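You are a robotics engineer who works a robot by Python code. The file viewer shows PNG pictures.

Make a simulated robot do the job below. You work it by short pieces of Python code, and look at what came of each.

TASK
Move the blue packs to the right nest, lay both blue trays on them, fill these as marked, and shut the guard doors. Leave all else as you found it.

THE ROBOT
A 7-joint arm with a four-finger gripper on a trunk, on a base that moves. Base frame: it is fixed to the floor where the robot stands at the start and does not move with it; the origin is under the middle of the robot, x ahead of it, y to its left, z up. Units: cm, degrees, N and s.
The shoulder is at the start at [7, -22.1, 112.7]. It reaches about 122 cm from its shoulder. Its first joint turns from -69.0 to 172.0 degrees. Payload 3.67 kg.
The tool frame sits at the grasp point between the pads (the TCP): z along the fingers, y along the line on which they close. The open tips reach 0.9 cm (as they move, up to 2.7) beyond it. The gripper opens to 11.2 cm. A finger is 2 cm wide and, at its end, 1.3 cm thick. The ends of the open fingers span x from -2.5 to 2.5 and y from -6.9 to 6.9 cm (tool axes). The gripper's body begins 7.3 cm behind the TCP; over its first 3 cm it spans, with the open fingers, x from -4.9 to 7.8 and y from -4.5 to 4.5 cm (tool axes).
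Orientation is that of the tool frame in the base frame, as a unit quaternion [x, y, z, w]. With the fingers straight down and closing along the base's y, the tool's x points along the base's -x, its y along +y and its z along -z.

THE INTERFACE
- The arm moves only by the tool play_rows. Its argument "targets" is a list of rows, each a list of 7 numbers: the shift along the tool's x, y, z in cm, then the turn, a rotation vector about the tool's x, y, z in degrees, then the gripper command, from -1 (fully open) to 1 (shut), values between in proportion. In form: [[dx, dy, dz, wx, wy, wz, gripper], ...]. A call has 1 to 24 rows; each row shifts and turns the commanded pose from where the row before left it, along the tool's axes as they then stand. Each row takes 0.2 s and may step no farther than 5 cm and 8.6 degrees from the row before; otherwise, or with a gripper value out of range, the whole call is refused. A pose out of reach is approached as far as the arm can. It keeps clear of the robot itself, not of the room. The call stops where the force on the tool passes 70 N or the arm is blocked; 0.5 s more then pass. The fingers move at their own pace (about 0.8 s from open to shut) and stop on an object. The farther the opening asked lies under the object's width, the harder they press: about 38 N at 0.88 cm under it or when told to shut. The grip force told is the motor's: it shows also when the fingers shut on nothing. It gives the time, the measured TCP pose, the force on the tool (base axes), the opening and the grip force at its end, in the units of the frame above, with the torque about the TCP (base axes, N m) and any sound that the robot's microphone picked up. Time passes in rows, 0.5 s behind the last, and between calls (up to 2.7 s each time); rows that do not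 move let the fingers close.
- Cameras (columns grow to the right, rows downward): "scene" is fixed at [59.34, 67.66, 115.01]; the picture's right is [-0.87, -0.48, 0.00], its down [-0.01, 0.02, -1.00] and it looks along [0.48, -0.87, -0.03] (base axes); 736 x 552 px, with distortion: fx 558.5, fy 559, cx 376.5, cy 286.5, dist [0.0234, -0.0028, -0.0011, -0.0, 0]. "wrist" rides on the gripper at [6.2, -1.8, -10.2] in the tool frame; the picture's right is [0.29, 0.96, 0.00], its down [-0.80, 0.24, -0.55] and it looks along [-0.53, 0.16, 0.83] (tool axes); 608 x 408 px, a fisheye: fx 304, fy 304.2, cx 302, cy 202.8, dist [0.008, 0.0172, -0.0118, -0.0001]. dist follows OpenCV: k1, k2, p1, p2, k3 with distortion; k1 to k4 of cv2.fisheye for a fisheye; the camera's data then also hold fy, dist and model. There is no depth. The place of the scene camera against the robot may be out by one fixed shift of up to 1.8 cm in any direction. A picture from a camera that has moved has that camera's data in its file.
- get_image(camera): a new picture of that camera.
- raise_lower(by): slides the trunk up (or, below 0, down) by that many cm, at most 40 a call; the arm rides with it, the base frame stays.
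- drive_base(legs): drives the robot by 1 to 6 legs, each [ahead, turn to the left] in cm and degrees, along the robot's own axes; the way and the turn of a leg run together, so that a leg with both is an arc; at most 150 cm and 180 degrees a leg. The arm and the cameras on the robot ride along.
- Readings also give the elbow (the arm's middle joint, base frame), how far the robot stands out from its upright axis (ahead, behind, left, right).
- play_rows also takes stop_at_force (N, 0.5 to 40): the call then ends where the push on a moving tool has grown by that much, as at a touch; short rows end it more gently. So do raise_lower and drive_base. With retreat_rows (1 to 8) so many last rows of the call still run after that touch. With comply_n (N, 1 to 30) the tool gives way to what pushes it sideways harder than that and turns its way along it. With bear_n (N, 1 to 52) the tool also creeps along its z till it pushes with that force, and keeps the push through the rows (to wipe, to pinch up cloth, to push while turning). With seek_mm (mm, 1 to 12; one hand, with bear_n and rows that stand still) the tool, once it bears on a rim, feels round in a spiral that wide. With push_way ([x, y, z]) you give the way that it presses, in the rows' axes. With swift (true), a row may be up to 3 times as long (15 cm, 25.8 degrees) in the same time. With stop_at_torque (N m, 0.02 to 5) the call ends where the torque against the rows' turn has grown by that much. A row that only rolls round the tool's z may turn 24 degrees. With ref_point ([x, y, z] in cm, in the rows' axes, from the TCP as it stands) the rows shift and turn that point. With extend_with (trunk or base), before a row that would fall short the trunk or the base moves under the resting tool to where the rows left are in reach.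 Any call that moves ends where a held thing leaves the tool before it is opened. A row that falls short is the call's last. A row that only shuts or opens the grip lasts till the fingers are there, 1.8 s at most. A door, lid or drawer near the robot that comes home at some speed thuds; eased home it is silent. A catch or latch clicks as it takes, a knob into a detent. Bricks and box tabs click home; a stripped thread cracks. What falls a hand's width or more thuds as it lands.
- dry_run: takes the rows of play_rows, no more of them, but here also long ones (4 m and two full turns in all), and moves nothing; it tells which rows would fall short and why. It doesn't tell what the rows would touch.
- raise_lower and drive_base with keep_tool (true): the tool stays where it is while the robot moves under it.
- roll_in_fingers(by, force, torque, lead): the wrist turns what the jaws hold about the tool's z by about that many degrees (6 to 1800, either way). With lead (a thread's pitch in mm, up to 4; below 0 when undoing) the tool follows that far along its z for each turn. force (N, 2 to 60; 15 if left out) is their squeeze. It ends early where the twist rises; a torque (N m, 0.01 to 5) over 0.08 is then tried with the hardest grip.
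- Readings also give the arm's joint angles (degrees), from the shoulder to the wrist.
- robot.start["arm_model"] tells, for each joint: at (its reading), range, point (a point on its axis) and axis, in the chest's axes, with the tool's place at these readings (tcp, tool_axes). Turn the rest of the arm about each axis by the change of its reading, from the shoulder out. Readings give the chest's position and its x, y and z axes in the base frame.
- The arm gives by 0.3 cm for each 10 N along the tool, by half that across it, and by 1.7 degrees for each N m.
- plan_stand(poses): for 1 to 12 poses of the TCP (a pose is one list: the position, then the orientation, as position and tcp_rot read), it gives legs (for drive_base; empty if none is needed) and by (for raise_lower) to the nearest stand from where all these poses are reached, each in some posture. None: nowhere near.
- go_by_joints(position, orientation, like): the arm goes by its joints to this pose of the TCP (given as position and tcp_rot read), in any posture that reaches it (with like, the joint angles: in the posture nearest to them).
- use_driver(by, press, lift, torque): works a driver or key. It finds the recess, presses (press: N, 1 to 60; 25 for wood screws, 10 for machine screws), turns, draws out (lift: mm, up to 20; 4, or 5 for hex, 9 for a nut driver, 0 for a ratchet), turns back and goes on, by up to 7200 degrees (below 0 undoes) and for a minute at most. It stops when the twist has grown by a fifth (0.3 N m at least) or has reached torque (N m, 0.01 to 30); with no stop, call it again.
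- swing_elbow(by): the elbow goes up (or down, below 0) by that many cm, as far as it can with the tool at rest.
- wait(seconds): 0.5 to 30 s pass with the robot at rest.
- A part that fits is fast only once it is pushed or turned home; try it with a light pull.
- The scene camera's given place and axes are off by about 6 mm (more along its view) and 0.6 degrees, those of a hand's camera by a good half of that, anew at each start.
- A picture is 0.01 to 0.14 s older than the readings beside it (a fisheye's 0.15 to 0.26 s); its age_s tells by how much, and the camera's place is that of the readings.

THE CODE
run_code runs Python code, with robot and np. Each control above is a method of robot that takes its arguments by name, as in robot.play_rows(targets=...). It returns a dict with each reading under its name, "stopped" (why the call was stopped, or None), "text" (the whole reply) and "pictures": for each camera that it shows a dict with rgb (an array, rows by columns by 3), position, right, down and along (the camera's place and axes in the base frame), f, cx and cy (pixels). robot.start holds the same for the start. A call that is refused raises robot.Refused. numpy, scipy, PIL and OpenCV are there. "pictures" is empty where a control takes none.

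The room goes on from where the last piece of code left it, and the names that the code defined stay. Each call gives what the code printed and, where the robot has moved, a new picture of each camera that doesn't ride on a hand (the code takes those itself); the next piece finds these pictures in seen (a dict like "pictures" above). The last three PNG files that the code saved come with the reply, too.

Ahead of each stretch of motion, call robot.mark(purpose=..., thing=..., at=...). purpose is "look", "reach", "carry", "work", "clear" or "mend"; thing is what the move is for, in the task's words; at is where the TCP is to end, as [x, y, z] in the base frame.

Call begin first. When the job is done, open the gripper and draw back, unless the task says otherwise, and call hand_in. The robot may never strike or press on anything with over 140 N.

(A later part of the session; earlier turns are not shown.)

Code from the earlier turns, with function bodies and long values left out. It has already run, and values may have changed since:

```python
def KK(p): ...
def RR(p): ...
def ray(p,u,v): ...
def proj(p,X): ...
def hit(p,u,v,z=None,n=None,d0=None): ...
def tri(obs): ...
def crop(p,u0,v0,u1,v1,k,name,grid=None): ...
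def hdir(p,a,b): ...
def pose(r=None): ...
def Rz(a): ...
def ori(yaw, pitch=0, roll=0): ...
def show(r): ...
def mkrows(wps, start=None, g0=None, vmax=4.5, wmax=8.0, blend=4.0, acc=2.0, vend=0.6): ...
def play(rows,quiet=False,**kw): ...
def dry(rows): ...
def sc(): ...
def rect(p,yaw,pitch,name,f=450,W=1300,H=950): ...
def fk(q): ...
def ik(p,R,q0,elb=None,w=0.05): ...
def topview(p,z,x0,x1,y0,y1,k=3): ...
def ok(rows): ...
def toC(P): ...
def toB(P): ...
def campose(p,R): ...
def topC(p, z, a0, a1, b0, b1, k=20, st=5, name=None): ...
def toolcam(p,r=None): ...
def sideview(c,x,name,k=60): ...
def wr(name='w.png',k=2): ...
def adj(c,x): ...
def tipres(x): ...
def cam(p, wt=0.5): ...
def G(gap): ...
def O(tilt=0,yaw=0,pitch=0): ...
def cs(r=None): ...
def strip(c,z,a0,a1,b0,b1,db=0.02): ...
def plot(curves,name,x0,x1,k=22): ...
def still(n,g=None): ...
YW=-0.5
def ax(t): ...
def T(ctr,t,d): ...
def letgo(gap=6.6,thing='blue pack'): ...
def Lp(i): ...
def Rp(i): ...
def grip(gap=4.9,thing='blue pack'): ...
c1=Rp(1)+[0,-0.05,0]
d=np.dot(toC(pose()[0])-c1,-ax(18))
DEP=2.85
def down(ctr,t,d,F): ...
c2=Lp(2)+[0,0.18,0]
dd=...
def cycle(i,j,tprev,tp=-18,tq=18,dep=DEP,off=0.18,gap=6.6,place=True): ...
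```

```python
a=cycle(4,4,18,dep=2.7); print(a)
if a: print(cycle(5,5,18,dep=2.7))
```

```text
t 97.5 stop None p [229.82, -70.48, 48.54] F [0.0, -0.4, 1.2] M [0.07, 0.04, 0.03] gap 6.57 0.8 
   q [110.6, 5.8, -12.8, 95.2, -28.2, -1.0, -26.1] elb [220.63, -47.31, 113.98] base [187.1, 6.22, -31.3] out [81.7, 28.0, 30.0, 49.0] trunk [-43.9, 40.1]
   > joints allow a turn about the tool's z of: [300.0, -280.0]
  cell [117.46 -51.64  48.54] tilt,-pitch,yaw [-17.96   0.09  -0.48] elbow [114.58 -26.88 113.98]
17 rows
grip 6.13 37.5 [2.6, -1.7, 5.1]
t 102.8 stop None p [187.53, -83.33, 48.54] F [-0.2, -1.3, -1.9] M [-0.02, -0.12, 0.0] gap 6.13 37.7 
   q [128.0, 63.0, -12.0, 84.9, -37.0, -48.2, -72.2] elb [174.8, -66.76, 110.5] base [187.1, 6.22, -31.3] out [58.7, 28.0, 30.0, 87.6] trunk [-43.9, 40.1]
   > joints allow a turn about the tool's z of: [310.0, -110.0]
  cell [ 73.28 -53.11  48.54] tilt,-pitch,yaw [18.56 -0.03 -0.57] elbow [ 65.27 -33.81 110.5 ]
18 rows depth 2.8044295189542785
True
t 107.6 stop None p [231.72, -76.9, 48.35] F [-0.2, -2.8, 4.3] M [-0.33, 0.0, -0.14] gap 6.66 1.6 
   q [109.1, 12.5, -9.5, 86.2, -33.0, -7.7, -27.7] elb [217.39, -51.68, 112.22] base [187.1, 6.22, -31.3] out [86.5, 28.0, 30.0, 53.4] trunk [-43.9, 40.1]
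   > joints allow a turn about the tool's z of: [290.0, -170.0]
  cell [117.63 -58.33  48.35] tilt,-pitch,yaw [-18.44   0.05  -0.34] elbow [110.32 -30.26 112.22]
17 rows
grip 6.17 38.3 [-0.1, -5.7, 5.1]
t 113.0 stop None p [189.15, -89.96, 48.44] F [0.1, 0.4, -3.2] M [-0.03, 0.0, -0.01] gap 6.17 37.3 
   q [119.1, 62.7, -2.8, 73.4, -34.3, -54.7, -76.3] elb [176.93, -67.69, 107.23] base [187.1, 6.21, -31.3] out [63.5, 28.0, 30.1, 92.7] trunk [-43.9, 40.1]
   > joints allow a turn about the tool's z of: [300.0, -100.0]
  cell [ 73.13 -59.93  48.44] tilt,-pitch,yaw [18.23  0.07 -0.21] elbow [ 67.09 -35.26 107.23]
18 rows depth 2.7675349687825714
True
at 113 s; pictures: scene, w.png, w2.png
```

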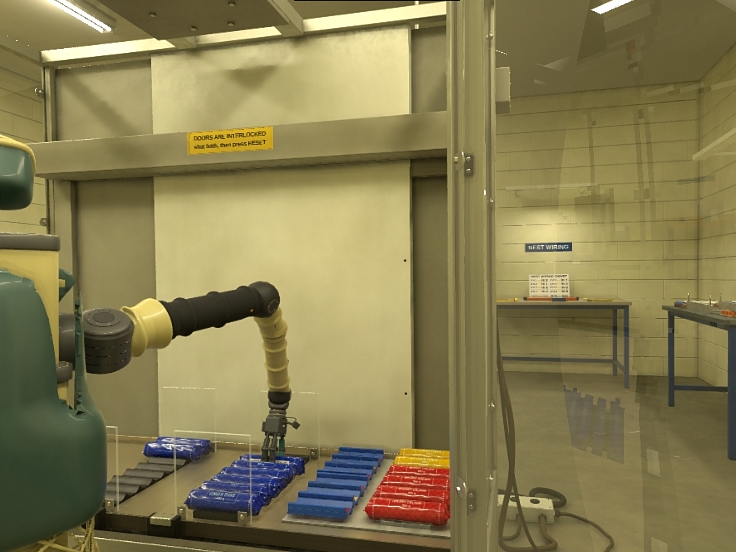

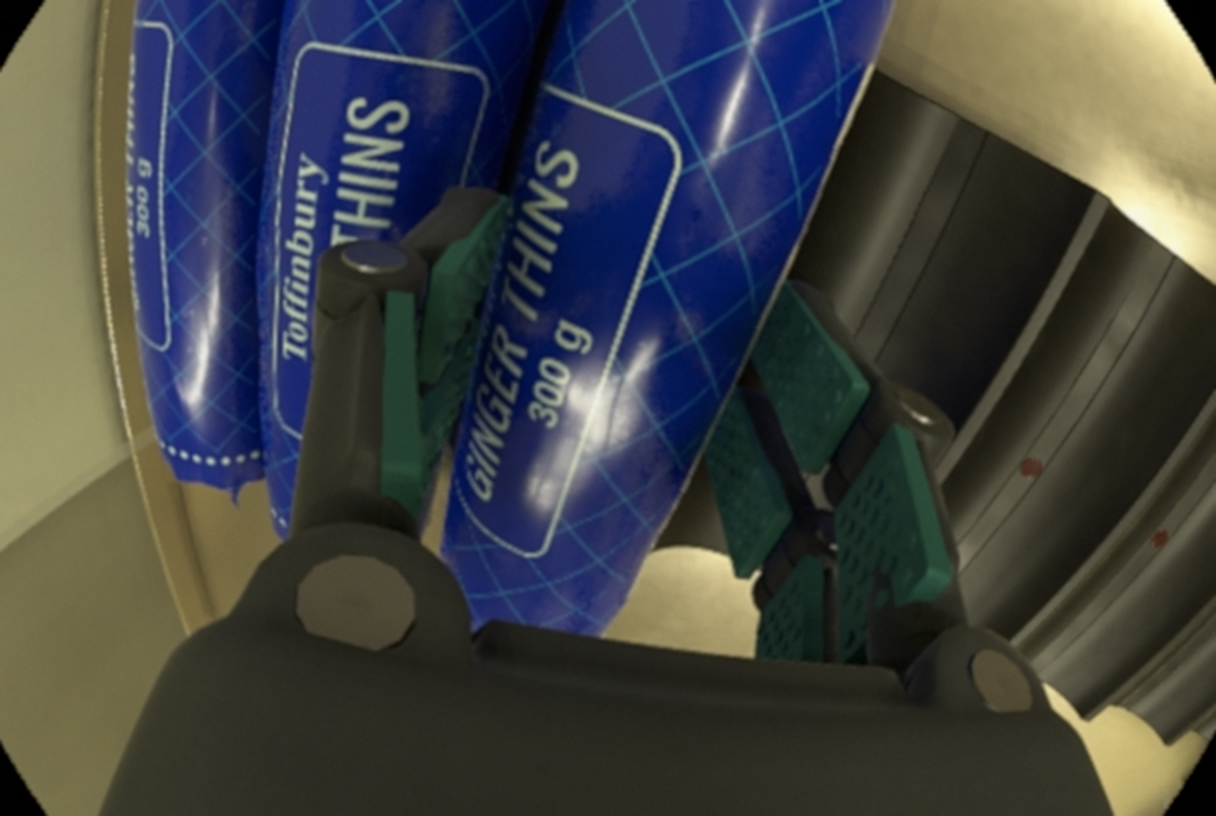

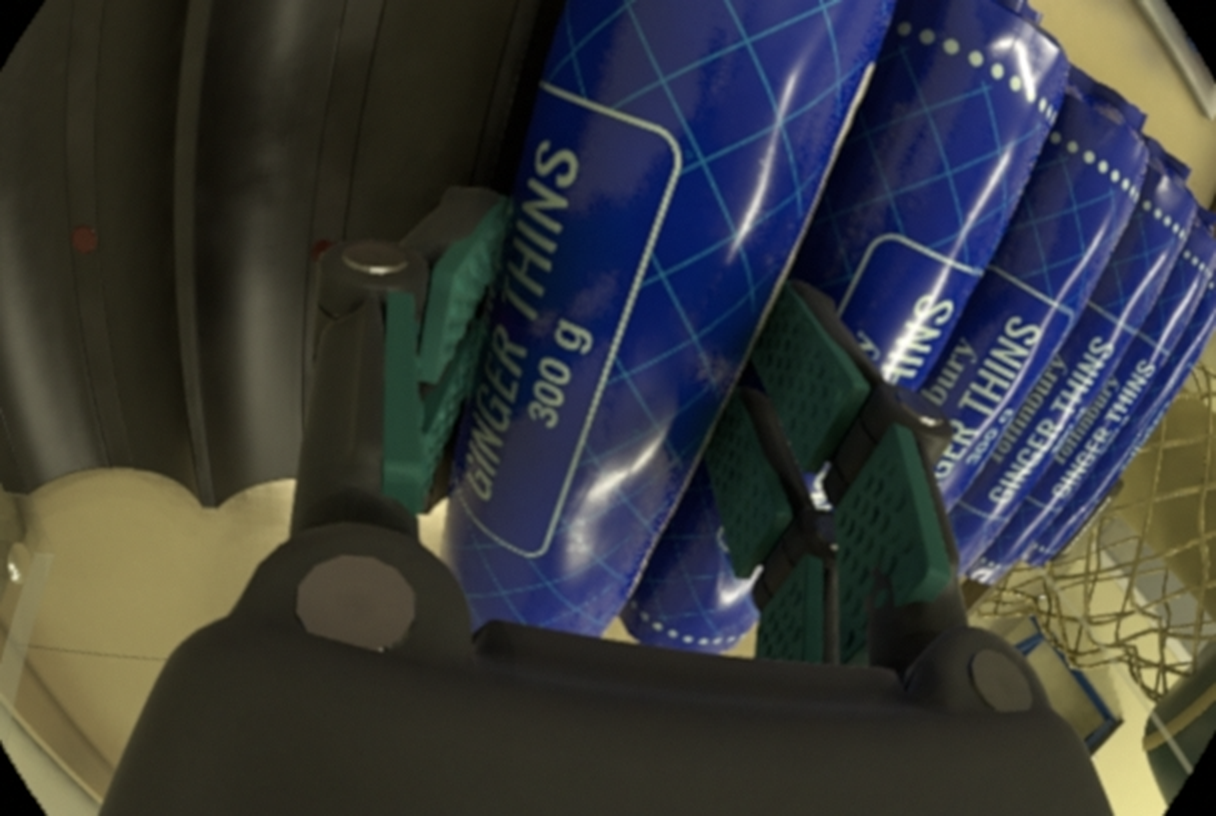

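```python
W20=wr(None); c=cam(W20); print(toC(c['position']))
for uv in [(42,120),(161,124)]: print('dot',toC(hit(c,*uv,z=42.8)))
crop(W20,0,220,120,408,6,'a.png',10)
print(proj(c,toB([[85.8,-77.2,42],[85.8,-77.2,46],[85.8,-77.2,50],[85.8,-77.9,42],[85.8,-77.9,46],[85.8,-77.9,50]])))
topC(c,42,70,95,-84,-62,36,st=2,name='b.png')
```

```text
[ 67.07 -64.91  57.38]
dot [ 73.3  -72.39  42.8 ]
dot [ 73.19 -65.88  42.8 ]
[[ 25.42 270.42]
 [ 11.3  313.26]
 [ -0.87 364.22]
 [ 18.25 269.69]
 [  3.66 312.15]
 [ -8.92 362.49]]
at 113 s; pictures: a.png, b.png
```

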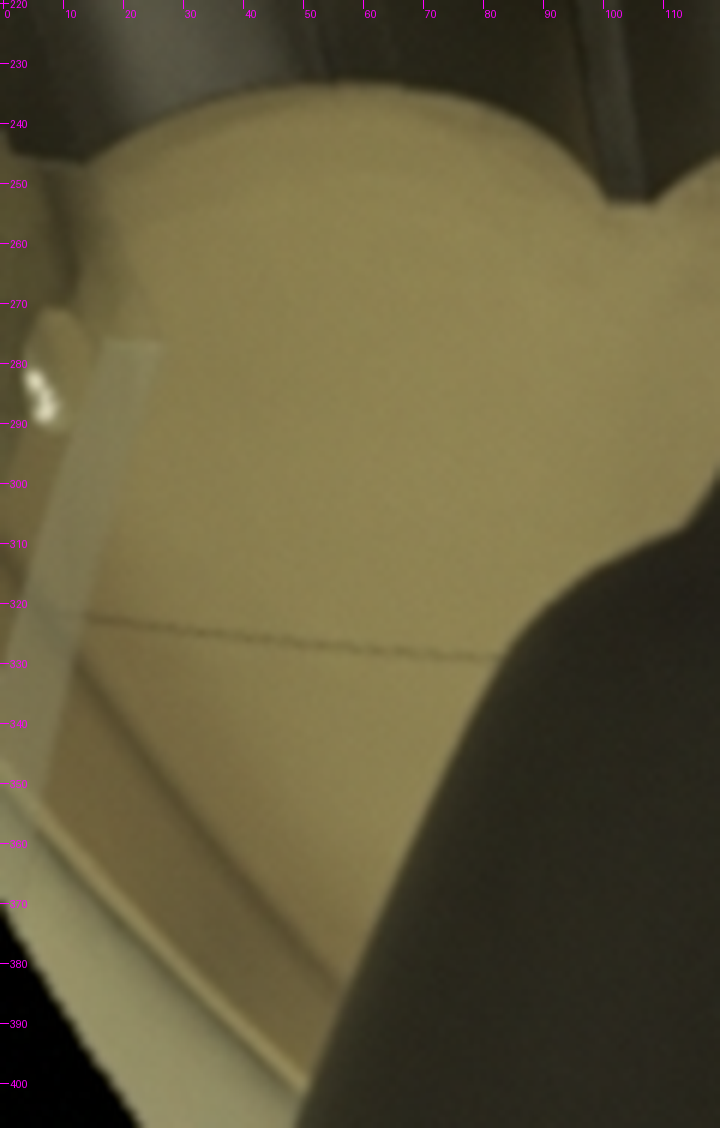

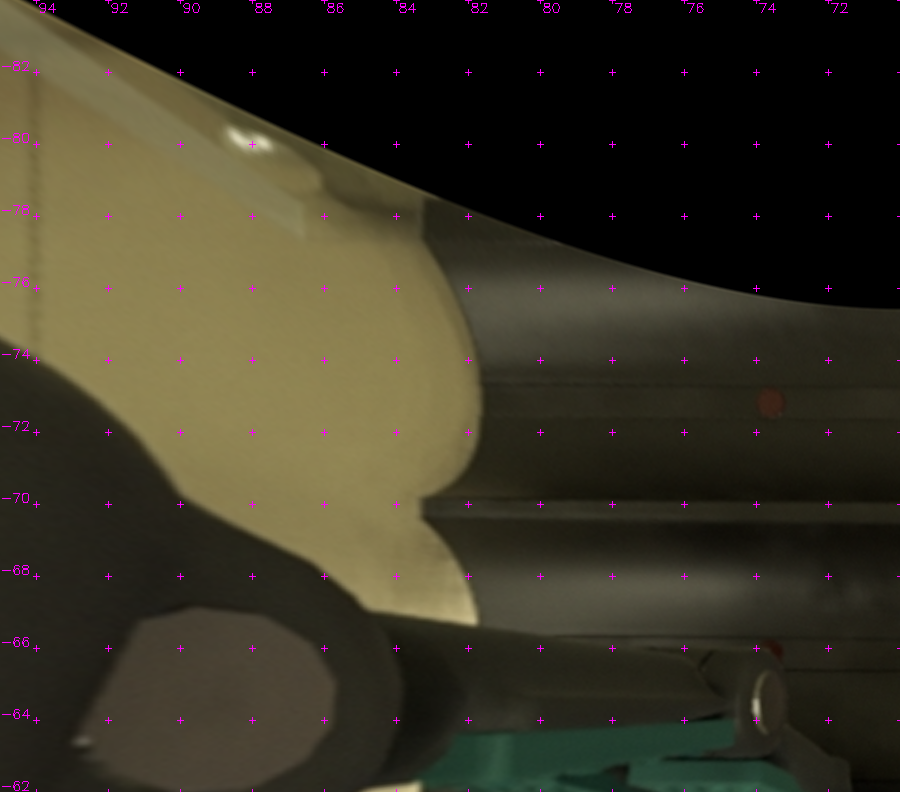

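```python
def Rp(i): return np.array([73.3-0.02*i,-25.72-6.67*i,45.85])
def Lp(i): return np.array([117.75-0.04*i,-26.25-6.645*i,45.85])
print(cycle(6,7,18,tp=-18,tq=-12,dep=2.8))
```

```text
t 117.9 stop None p [233.29, -83.52, 48.55] F [-0.1, -2.7, 4.7] M [-0.15, -0.08, -0.05] gap 6.6 2.0 
   q [106.1, 19.4, -3.9, 74.9, -34.0, -16.4, -33.9] elb [213.56, -56.25, 109.66] base [187.1, 6.22, -31.3] out [91.4, 28.0, 30.0, 58.1] trunk [-43.9, 40.1]
   > joints allow a turn about the tool's z of: [280.0, -160.0]
  cell [117.43 -65.13  48.55] tilt,-pitch,yaw [-18.16   0.32  -0.63] elbow [105.43 -33.69 109.66]
17 rows
grip 5.97 37.8 [-0.6, -3.2, 8.5]
t 123.0 stop None p [192.13, -101.51, 48.95] F [0.3, 0.3, 2.0] M [-0.1, 0.4, 0.02] gap 5.94 37.4 
   q [119.7, 60.5, -5.9, 73.1, -44.2, -25.0, -67.2] elb [178.48, -67.47, 108.4] base [187.1, 6.22, -31.3] out [65.2, 28.0, 30.1, 95.7] trunk [-43.9, 40.1]
   > joints allow a turn about the tool's z of: [310.0, -110.0]
  cell [ 73.02 -71.86  48.95] tilt,-pitch,yaw [-12.24   0.28  -0.58] elbow [ 68.65 -35.44 108.4 ]
18 rows depth 3.1367425479581863
True
at 123 s; pictures: scene, w.png, w2.png
```

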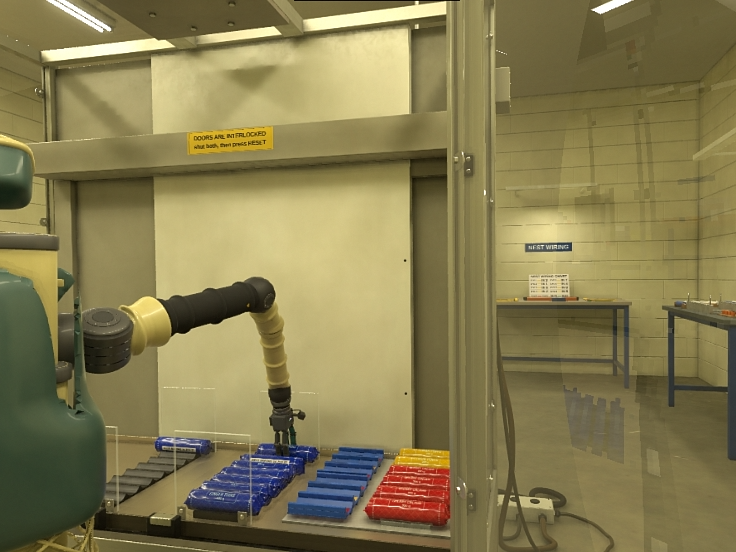

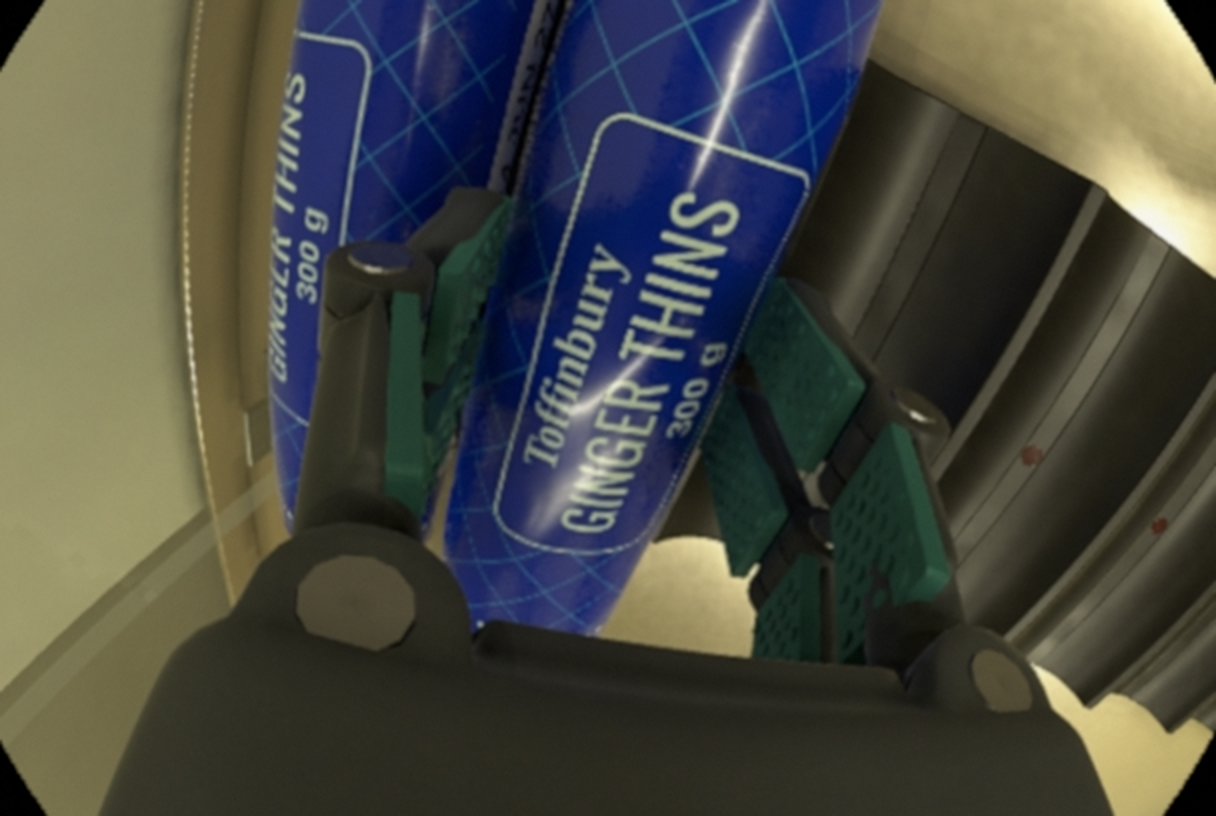

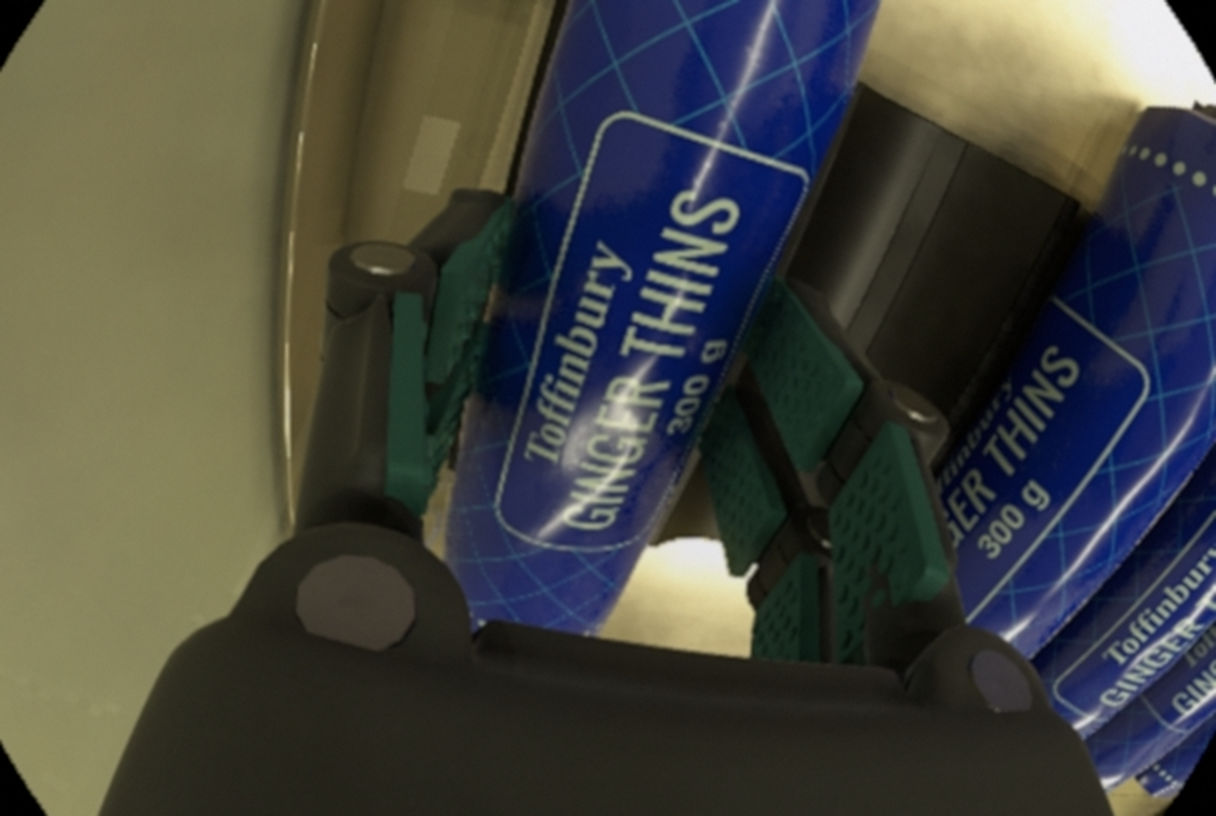

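```python
a=cycle(7,6,-12,tp=-12,tq=0,dep=3.05,off=0.1,place=False); print(a)
if a:
    r,dd=down(Rp(6),0,3.1,7); cs(); wr('w3.png')
```

```text
t 129.1 stop None p [235.57, -89.96, 48.47] F [0.6, -1.2, 2.3] M [-0.12, -0.08, 0.0] gap 6.6 1.1 
   q [98.7, 27.5, 9.5, 56.3, -32.1, -33.9, -47.5] elb [209.08, -60.11, 102.6] base [187.1, 6.22, -31.3] out [96.5, 28.0, 30.0, 63.4] trunk [-43.9, 40.1]
   > joints allow a turn about the tool's z of: [260.0, -140.0]
  cell [117.97 -71.94  48.47] tilt,-pitch,yaw [-12.12   0.3   -0.24] elbow [100.11 -36.26 102.6 ]
17 rows
grip 6.14 37.9 [1.1, -4.6, 4.1]
t 134.1 stop None p [190.71, -95.84, 51.41] F [1.8, -0.4, -3.9] M [0.02, -0.03, -0.02] gap 6.14 37.9 
   q [128.1, 61.6, -9.9, 77.9, -42.4, -37.7, -69.5] elb [175.88, -66.9, 111.12] base [187.1, 6.21, -31.3] out [62.8, 28.0, 30.1, 93.5] trunk [-43.9, 40.1]
   > joints allow a turn about the tool's z of: [310.0, -110.0]
  cell [ 73.12 -66.01  51.41] tilt,-pitch,yaw [ 0.14  0.21 -0.64] elbow [ 66.28 -34.22 111.12]
17 rows depth 5.559999999999995
True
t 135.7 stop stopped in row 4: the force on the tool changed by as much as was asked; the commanded pose now lies on the row's line, as far along as the tool got p [190.8, -95.54, 50.09] F [1.1, -2.7, -1.4] M [0.09, -0.02, -0.04] gap 6.14 37.4 
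   q [124.8, 62.2, -7.6, 76.7, -41.7, -37.3, -70.4] elb [176.44, -67.31, 109.83] base [187.1, 6.21, -31.3] out [62.7, 28.0, 30.0, 93.2] trunk [-43.9, 40.1]
   > joints allow a turn about the tool's z of: [310.0, -110.0]
   > stopped in row 4: the force on the tool changed by as much as was asked; the commanded pose now lies on the row's line, as far along as the tool got
depth 4.24 F [1.1, -2.7, -1.4] q [124.8, 62.2, -7.6, 76.7, -41.7, -37.3, -70.4]
  cell [ 73.28 -65.75  50.09] tilt,-pitch,yaw [ 0.26  0.2  -0.52] elbow [ 66.72 -34.76 109.83]
at 136 s; pictures: scene, w.png, w2.png, w3.png
```

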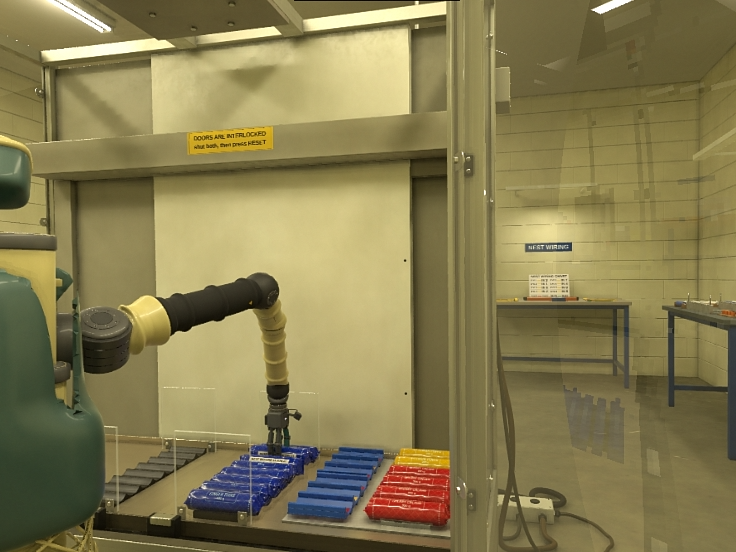

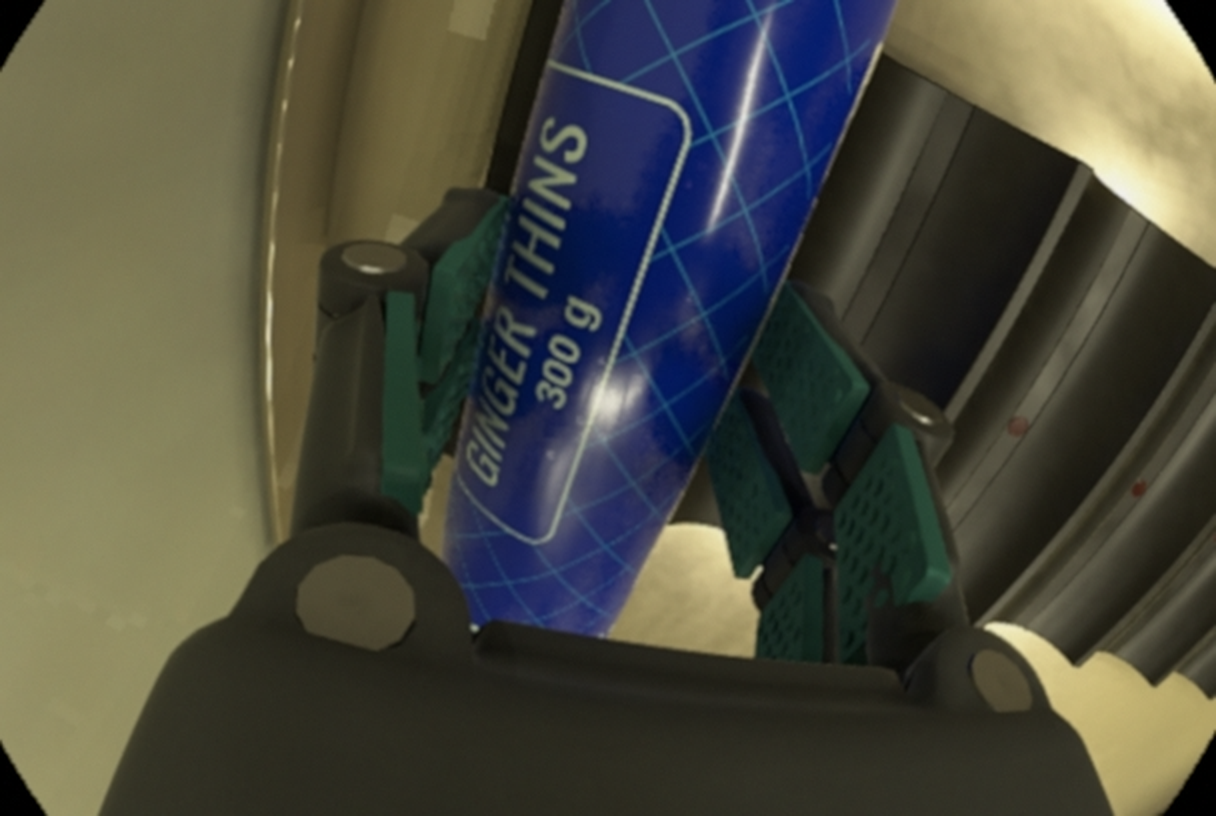

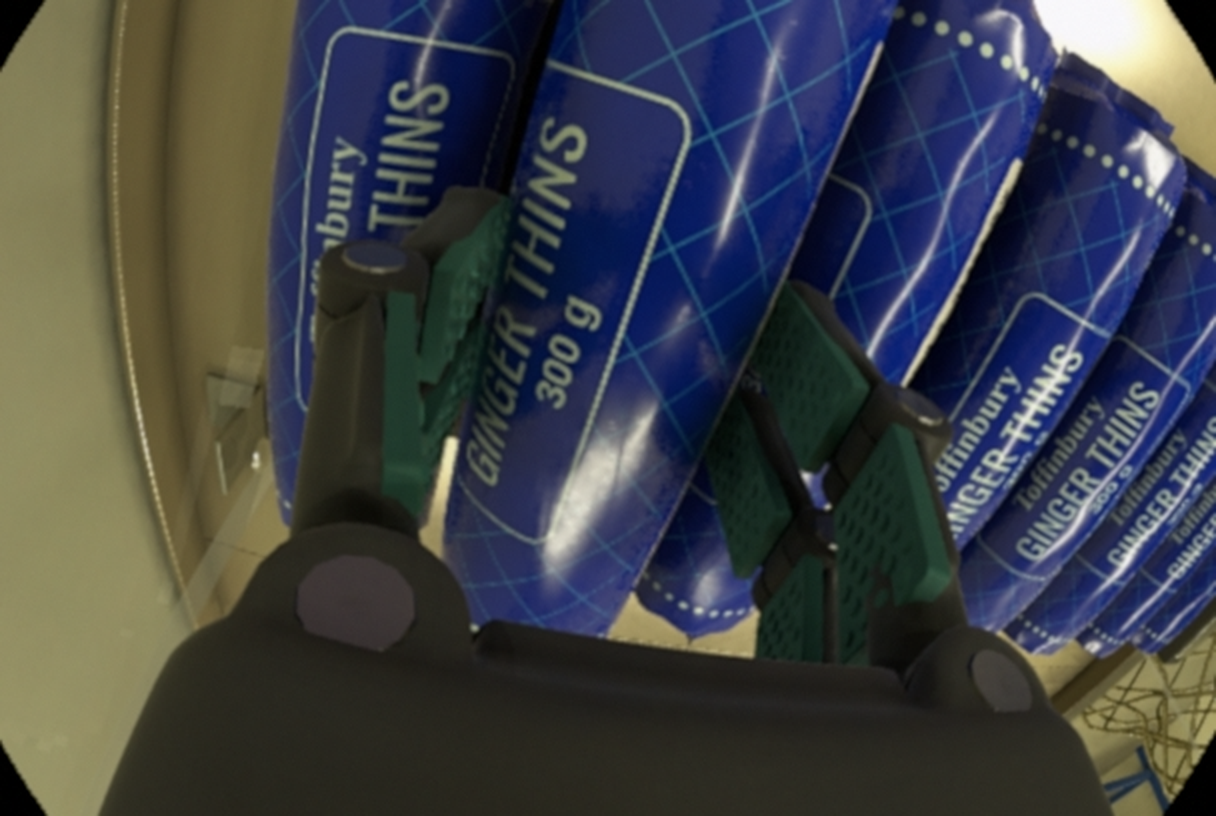

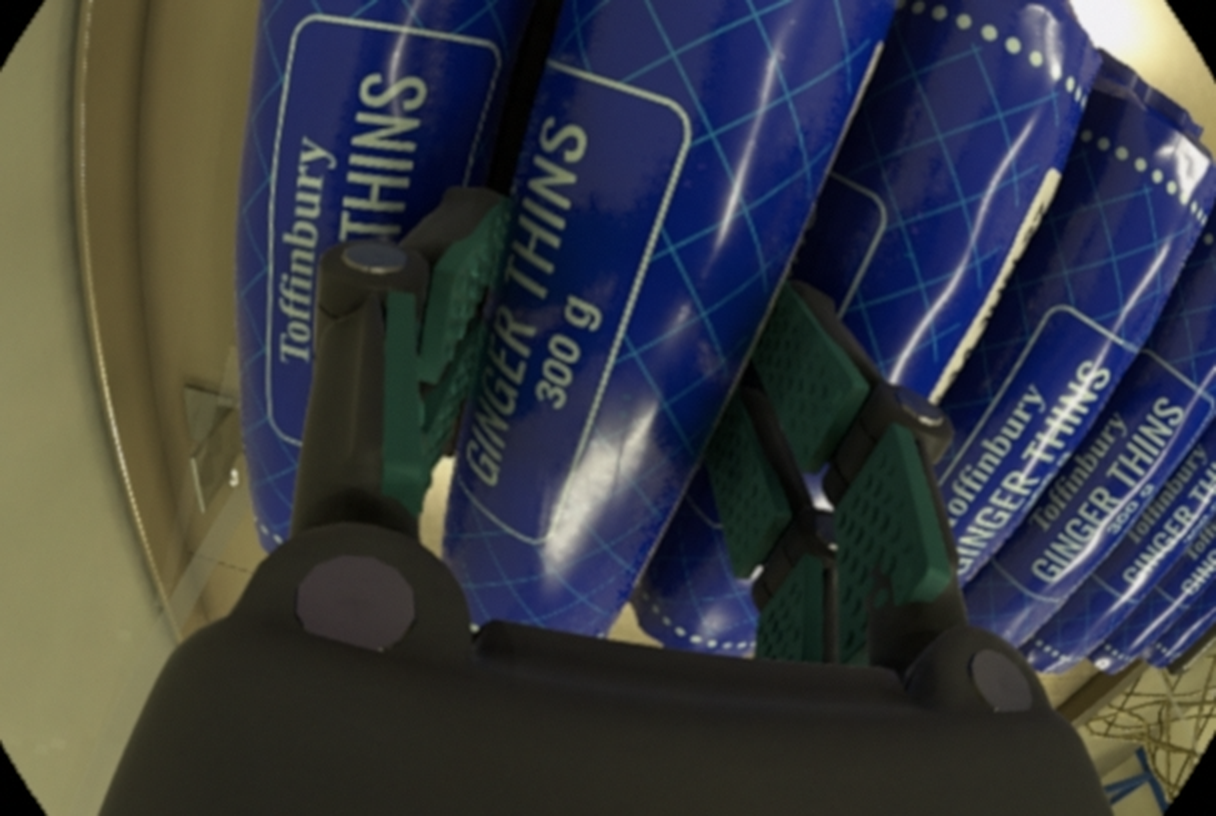

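```python
P=toC(pose()[0])
r=play(mkrows([(toB(P+[0,-0.3,-0.3]),None,None,0.4),(toB(P+[0,-0.3,-0.9]),None,None,0.4)],blend=0,vend=0.3),stop_at_force=10); cs()
r=letgo(6.7); show(r); wr('w.png')
```

```text
t 137.4 stop stopped in row 3: the force on the tool changed by as much as was asked; the commanded pose now lies on the row's line, as far along as the tool got p [190.8, -95.58, 49.68] F [-1.0, 1.9, 1.5] M [-0.14, -0.1, 0.01] gap 6.14 37.4 
   q [123.1, 62.6, -6.1, 75.5, -41.2, -37.4, -71.2] elb [176.37, -67.36, 108.88] base [187.1, 6.22, -31.3] out [62.8, 28.0, 30.0, 93.3] trunk [-43.9, 40.1]
   > joints allow a turn about the tool's z of: [310.0, -110.0]
   > stopped in row 3: the force on the tool changed by as much as was asked; the commanded pose now lies on the row's line, as far along as the tool got
  cell [ 73.27 -65.79  49.68] tilt,-pitch,yaw [ 0.13  0.1  -0.52] elbow [ 66.64 -34.79 108.88]
t 138.5 stop None p [190.71, -95.5, 49.86] F [-1.5, -1.7, 3.1] M [0.12, 0.04, 0.06] gap 6.73 0.1 
   q [123.5, 62.6, -6.4, 75.6, -41.2, -37.5, -71.2] elb [176.23, -67.38, 108.95] base [187.1, 6.22, -31.3] out [62.8, 28.0, 30.0, 93.3] trunk [-43.9, 40.1]
   > mean force: [-0.72, -0.37, 3.13]
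   > joints allow a turn about the tool's z of: [310.0, -110.0]
at 139 s; pictures: scene, w.png
```

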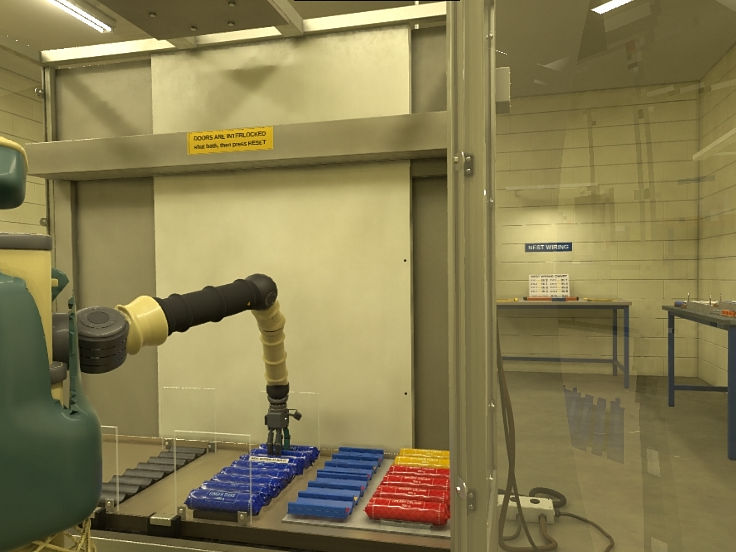

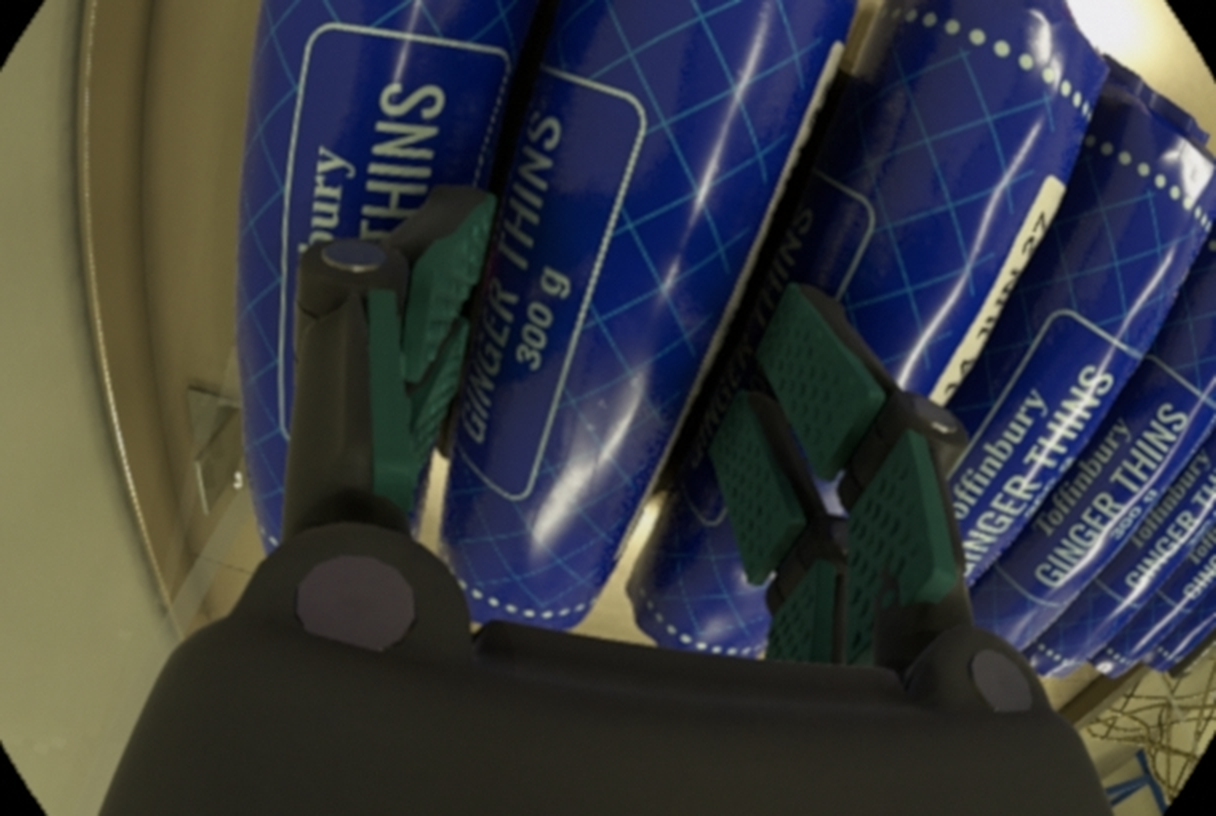

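```python
tp=toB([60,-47,72]); o=O(0,YW,-28)
c=campose(tp,o); print({k:proj(c,toB(v))[0].round().tolist() for k,v in {'FL':[54,-25,47],'FR':[38,-25,47],'BL':[54,-79,47],'BR':[38,-79,47],'red':[19,-28,49],'yel':[19,-73,49],'R0':[73,-26,49],'R7':[73,-72,49]}.items()})
P=toC(pose()[0])
rows=mkrows([(toB(P+[0,0,6]),None,G(6.7),2.5),(toB([70,-61,65]),O(0,YW,-10),G(8.5)),(tp,o,-1)],blend=4)
if ok(rows):
    robot.mark(purpose='reach',thing='blue tray',at=tp.tolist())
    r=play(rows); cs(); W21=wr('w.png'); c=cam(W21); print(toC(c['position']))
    topC(c,46.5,5,90,-84,-16,15,st=5,name='a.png')
```

```text
{'FL': [438.0, 176.0], 'FR': [457.0, 73.0], 'BL': [65.0, 85.0], 'BR': [104.0, -16.0], 'red': [458.0, -34.0], 'yel': [186.0, -109.0], 'R0': [401.0, 308.0], 'R7': [70.0, 233.0]}
t 142.0 stop None p [173.11, -80.98, 71.96] F [-0.4, 0.0, -1.0] M [-0.01, 0.0, 0.02] gap 10.95 0.1 
   q [149.1, 33.4, -49.4, 111.5, -52.6, -28.1, -54.7] elb [185.88, -55.07, 133.92] base [187.1, 6.22, -31.3] out [45.5, 28.0, 30.0, 88.5] trunk [-43.9, 40.1]
   > joints allow a turn about the tool's z of: [330.0, -130.0]
  cell [ 59.96 -47.1   71.96] tilt,-pitch,yaw [-0.09 27.44 -0.35] elbow [ 79.   -25.38 133.92]
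[ 59.25 -49.16  83.71]
at 142 s; pictures: scene, w.png, a.png
```

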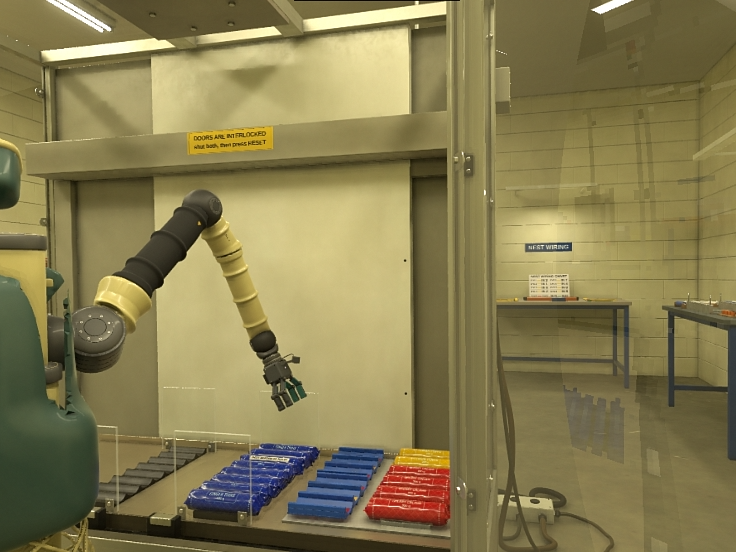

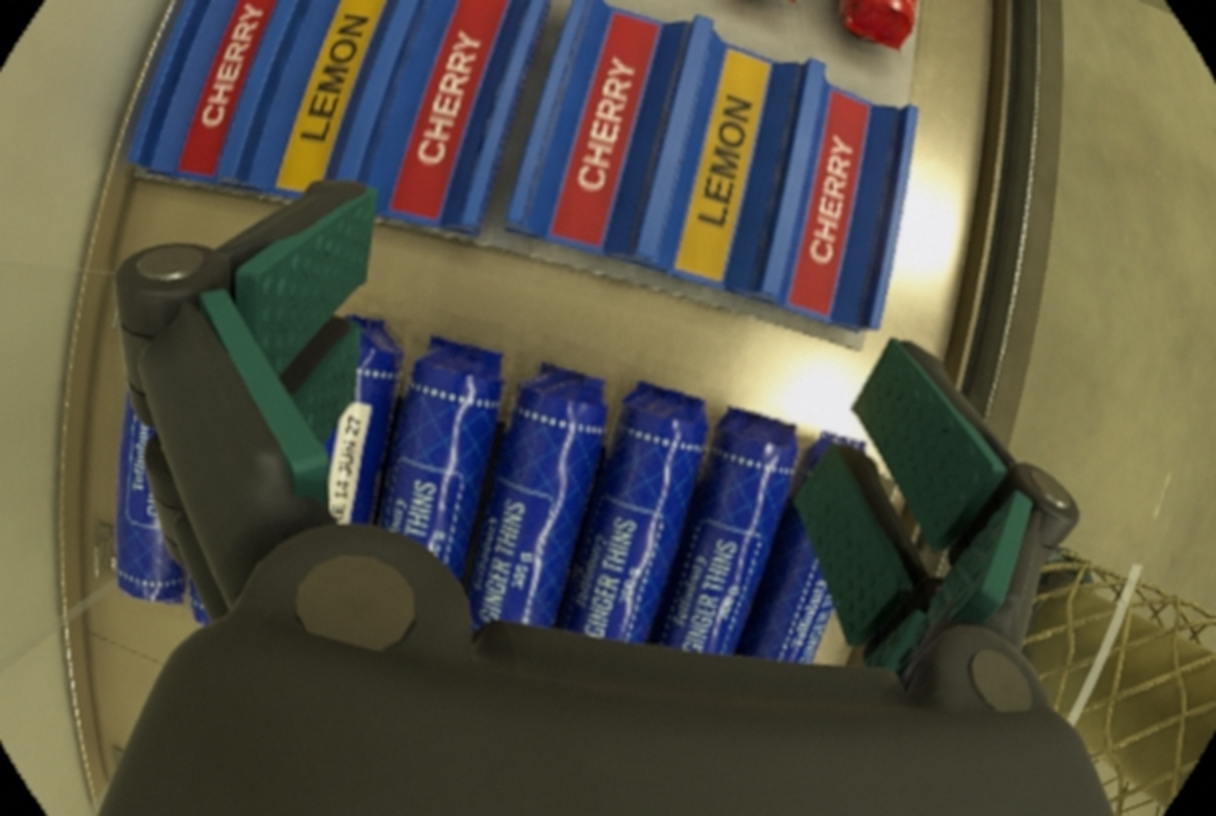

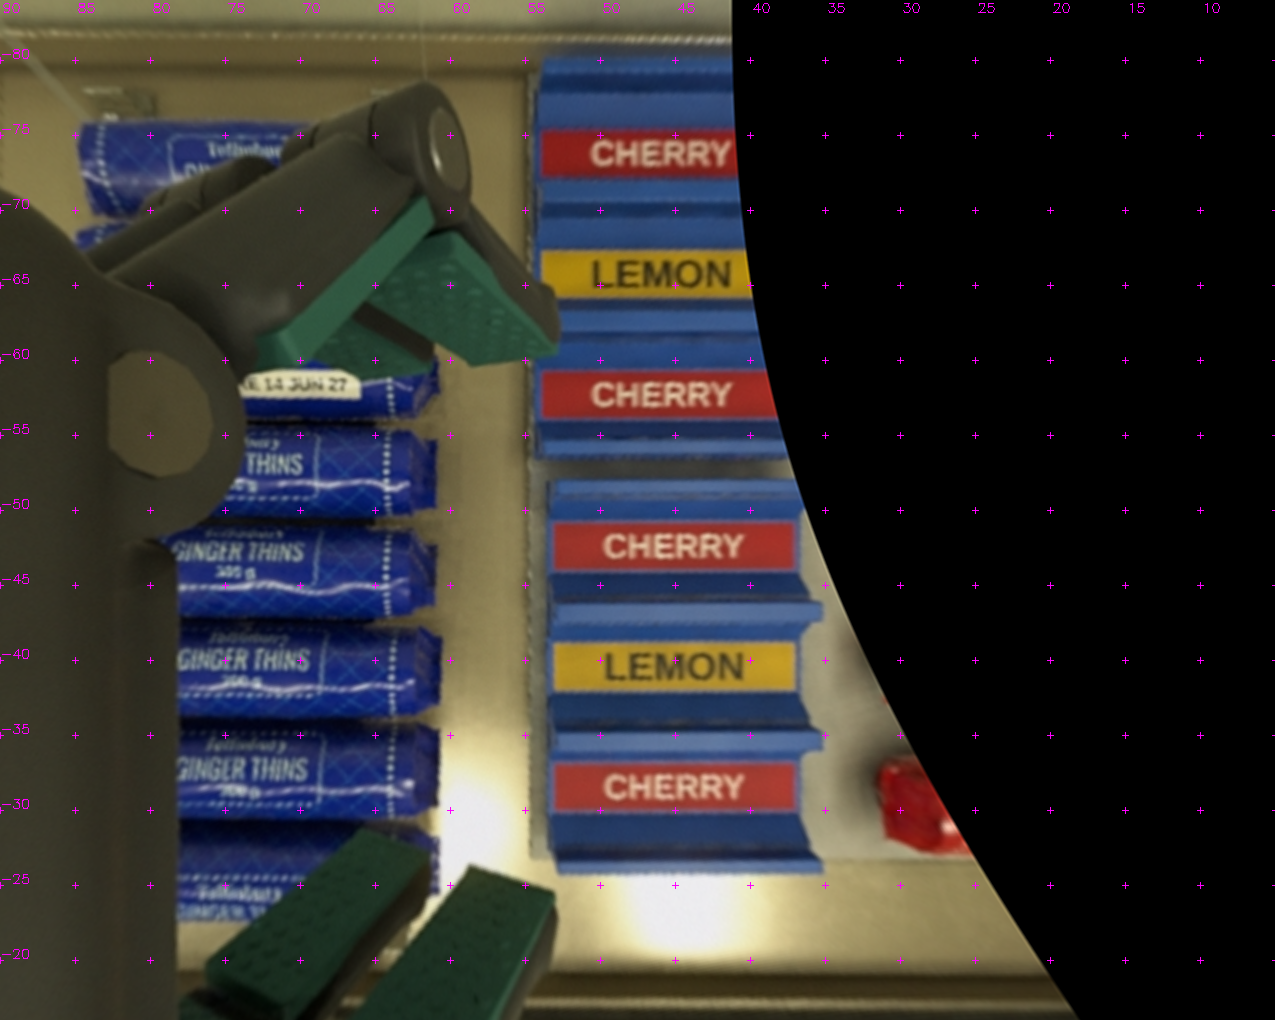

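```python
S1=sc()
crop(W21,245,0,470,185,6,'a.png',10)
crop(S1,275,440,395,535,11,'b.png',10)
crop(W21,55,0,280,130,6,'c.png',10)
```

```text
at 142 s; pictures: a.png, b.png, c.png
```

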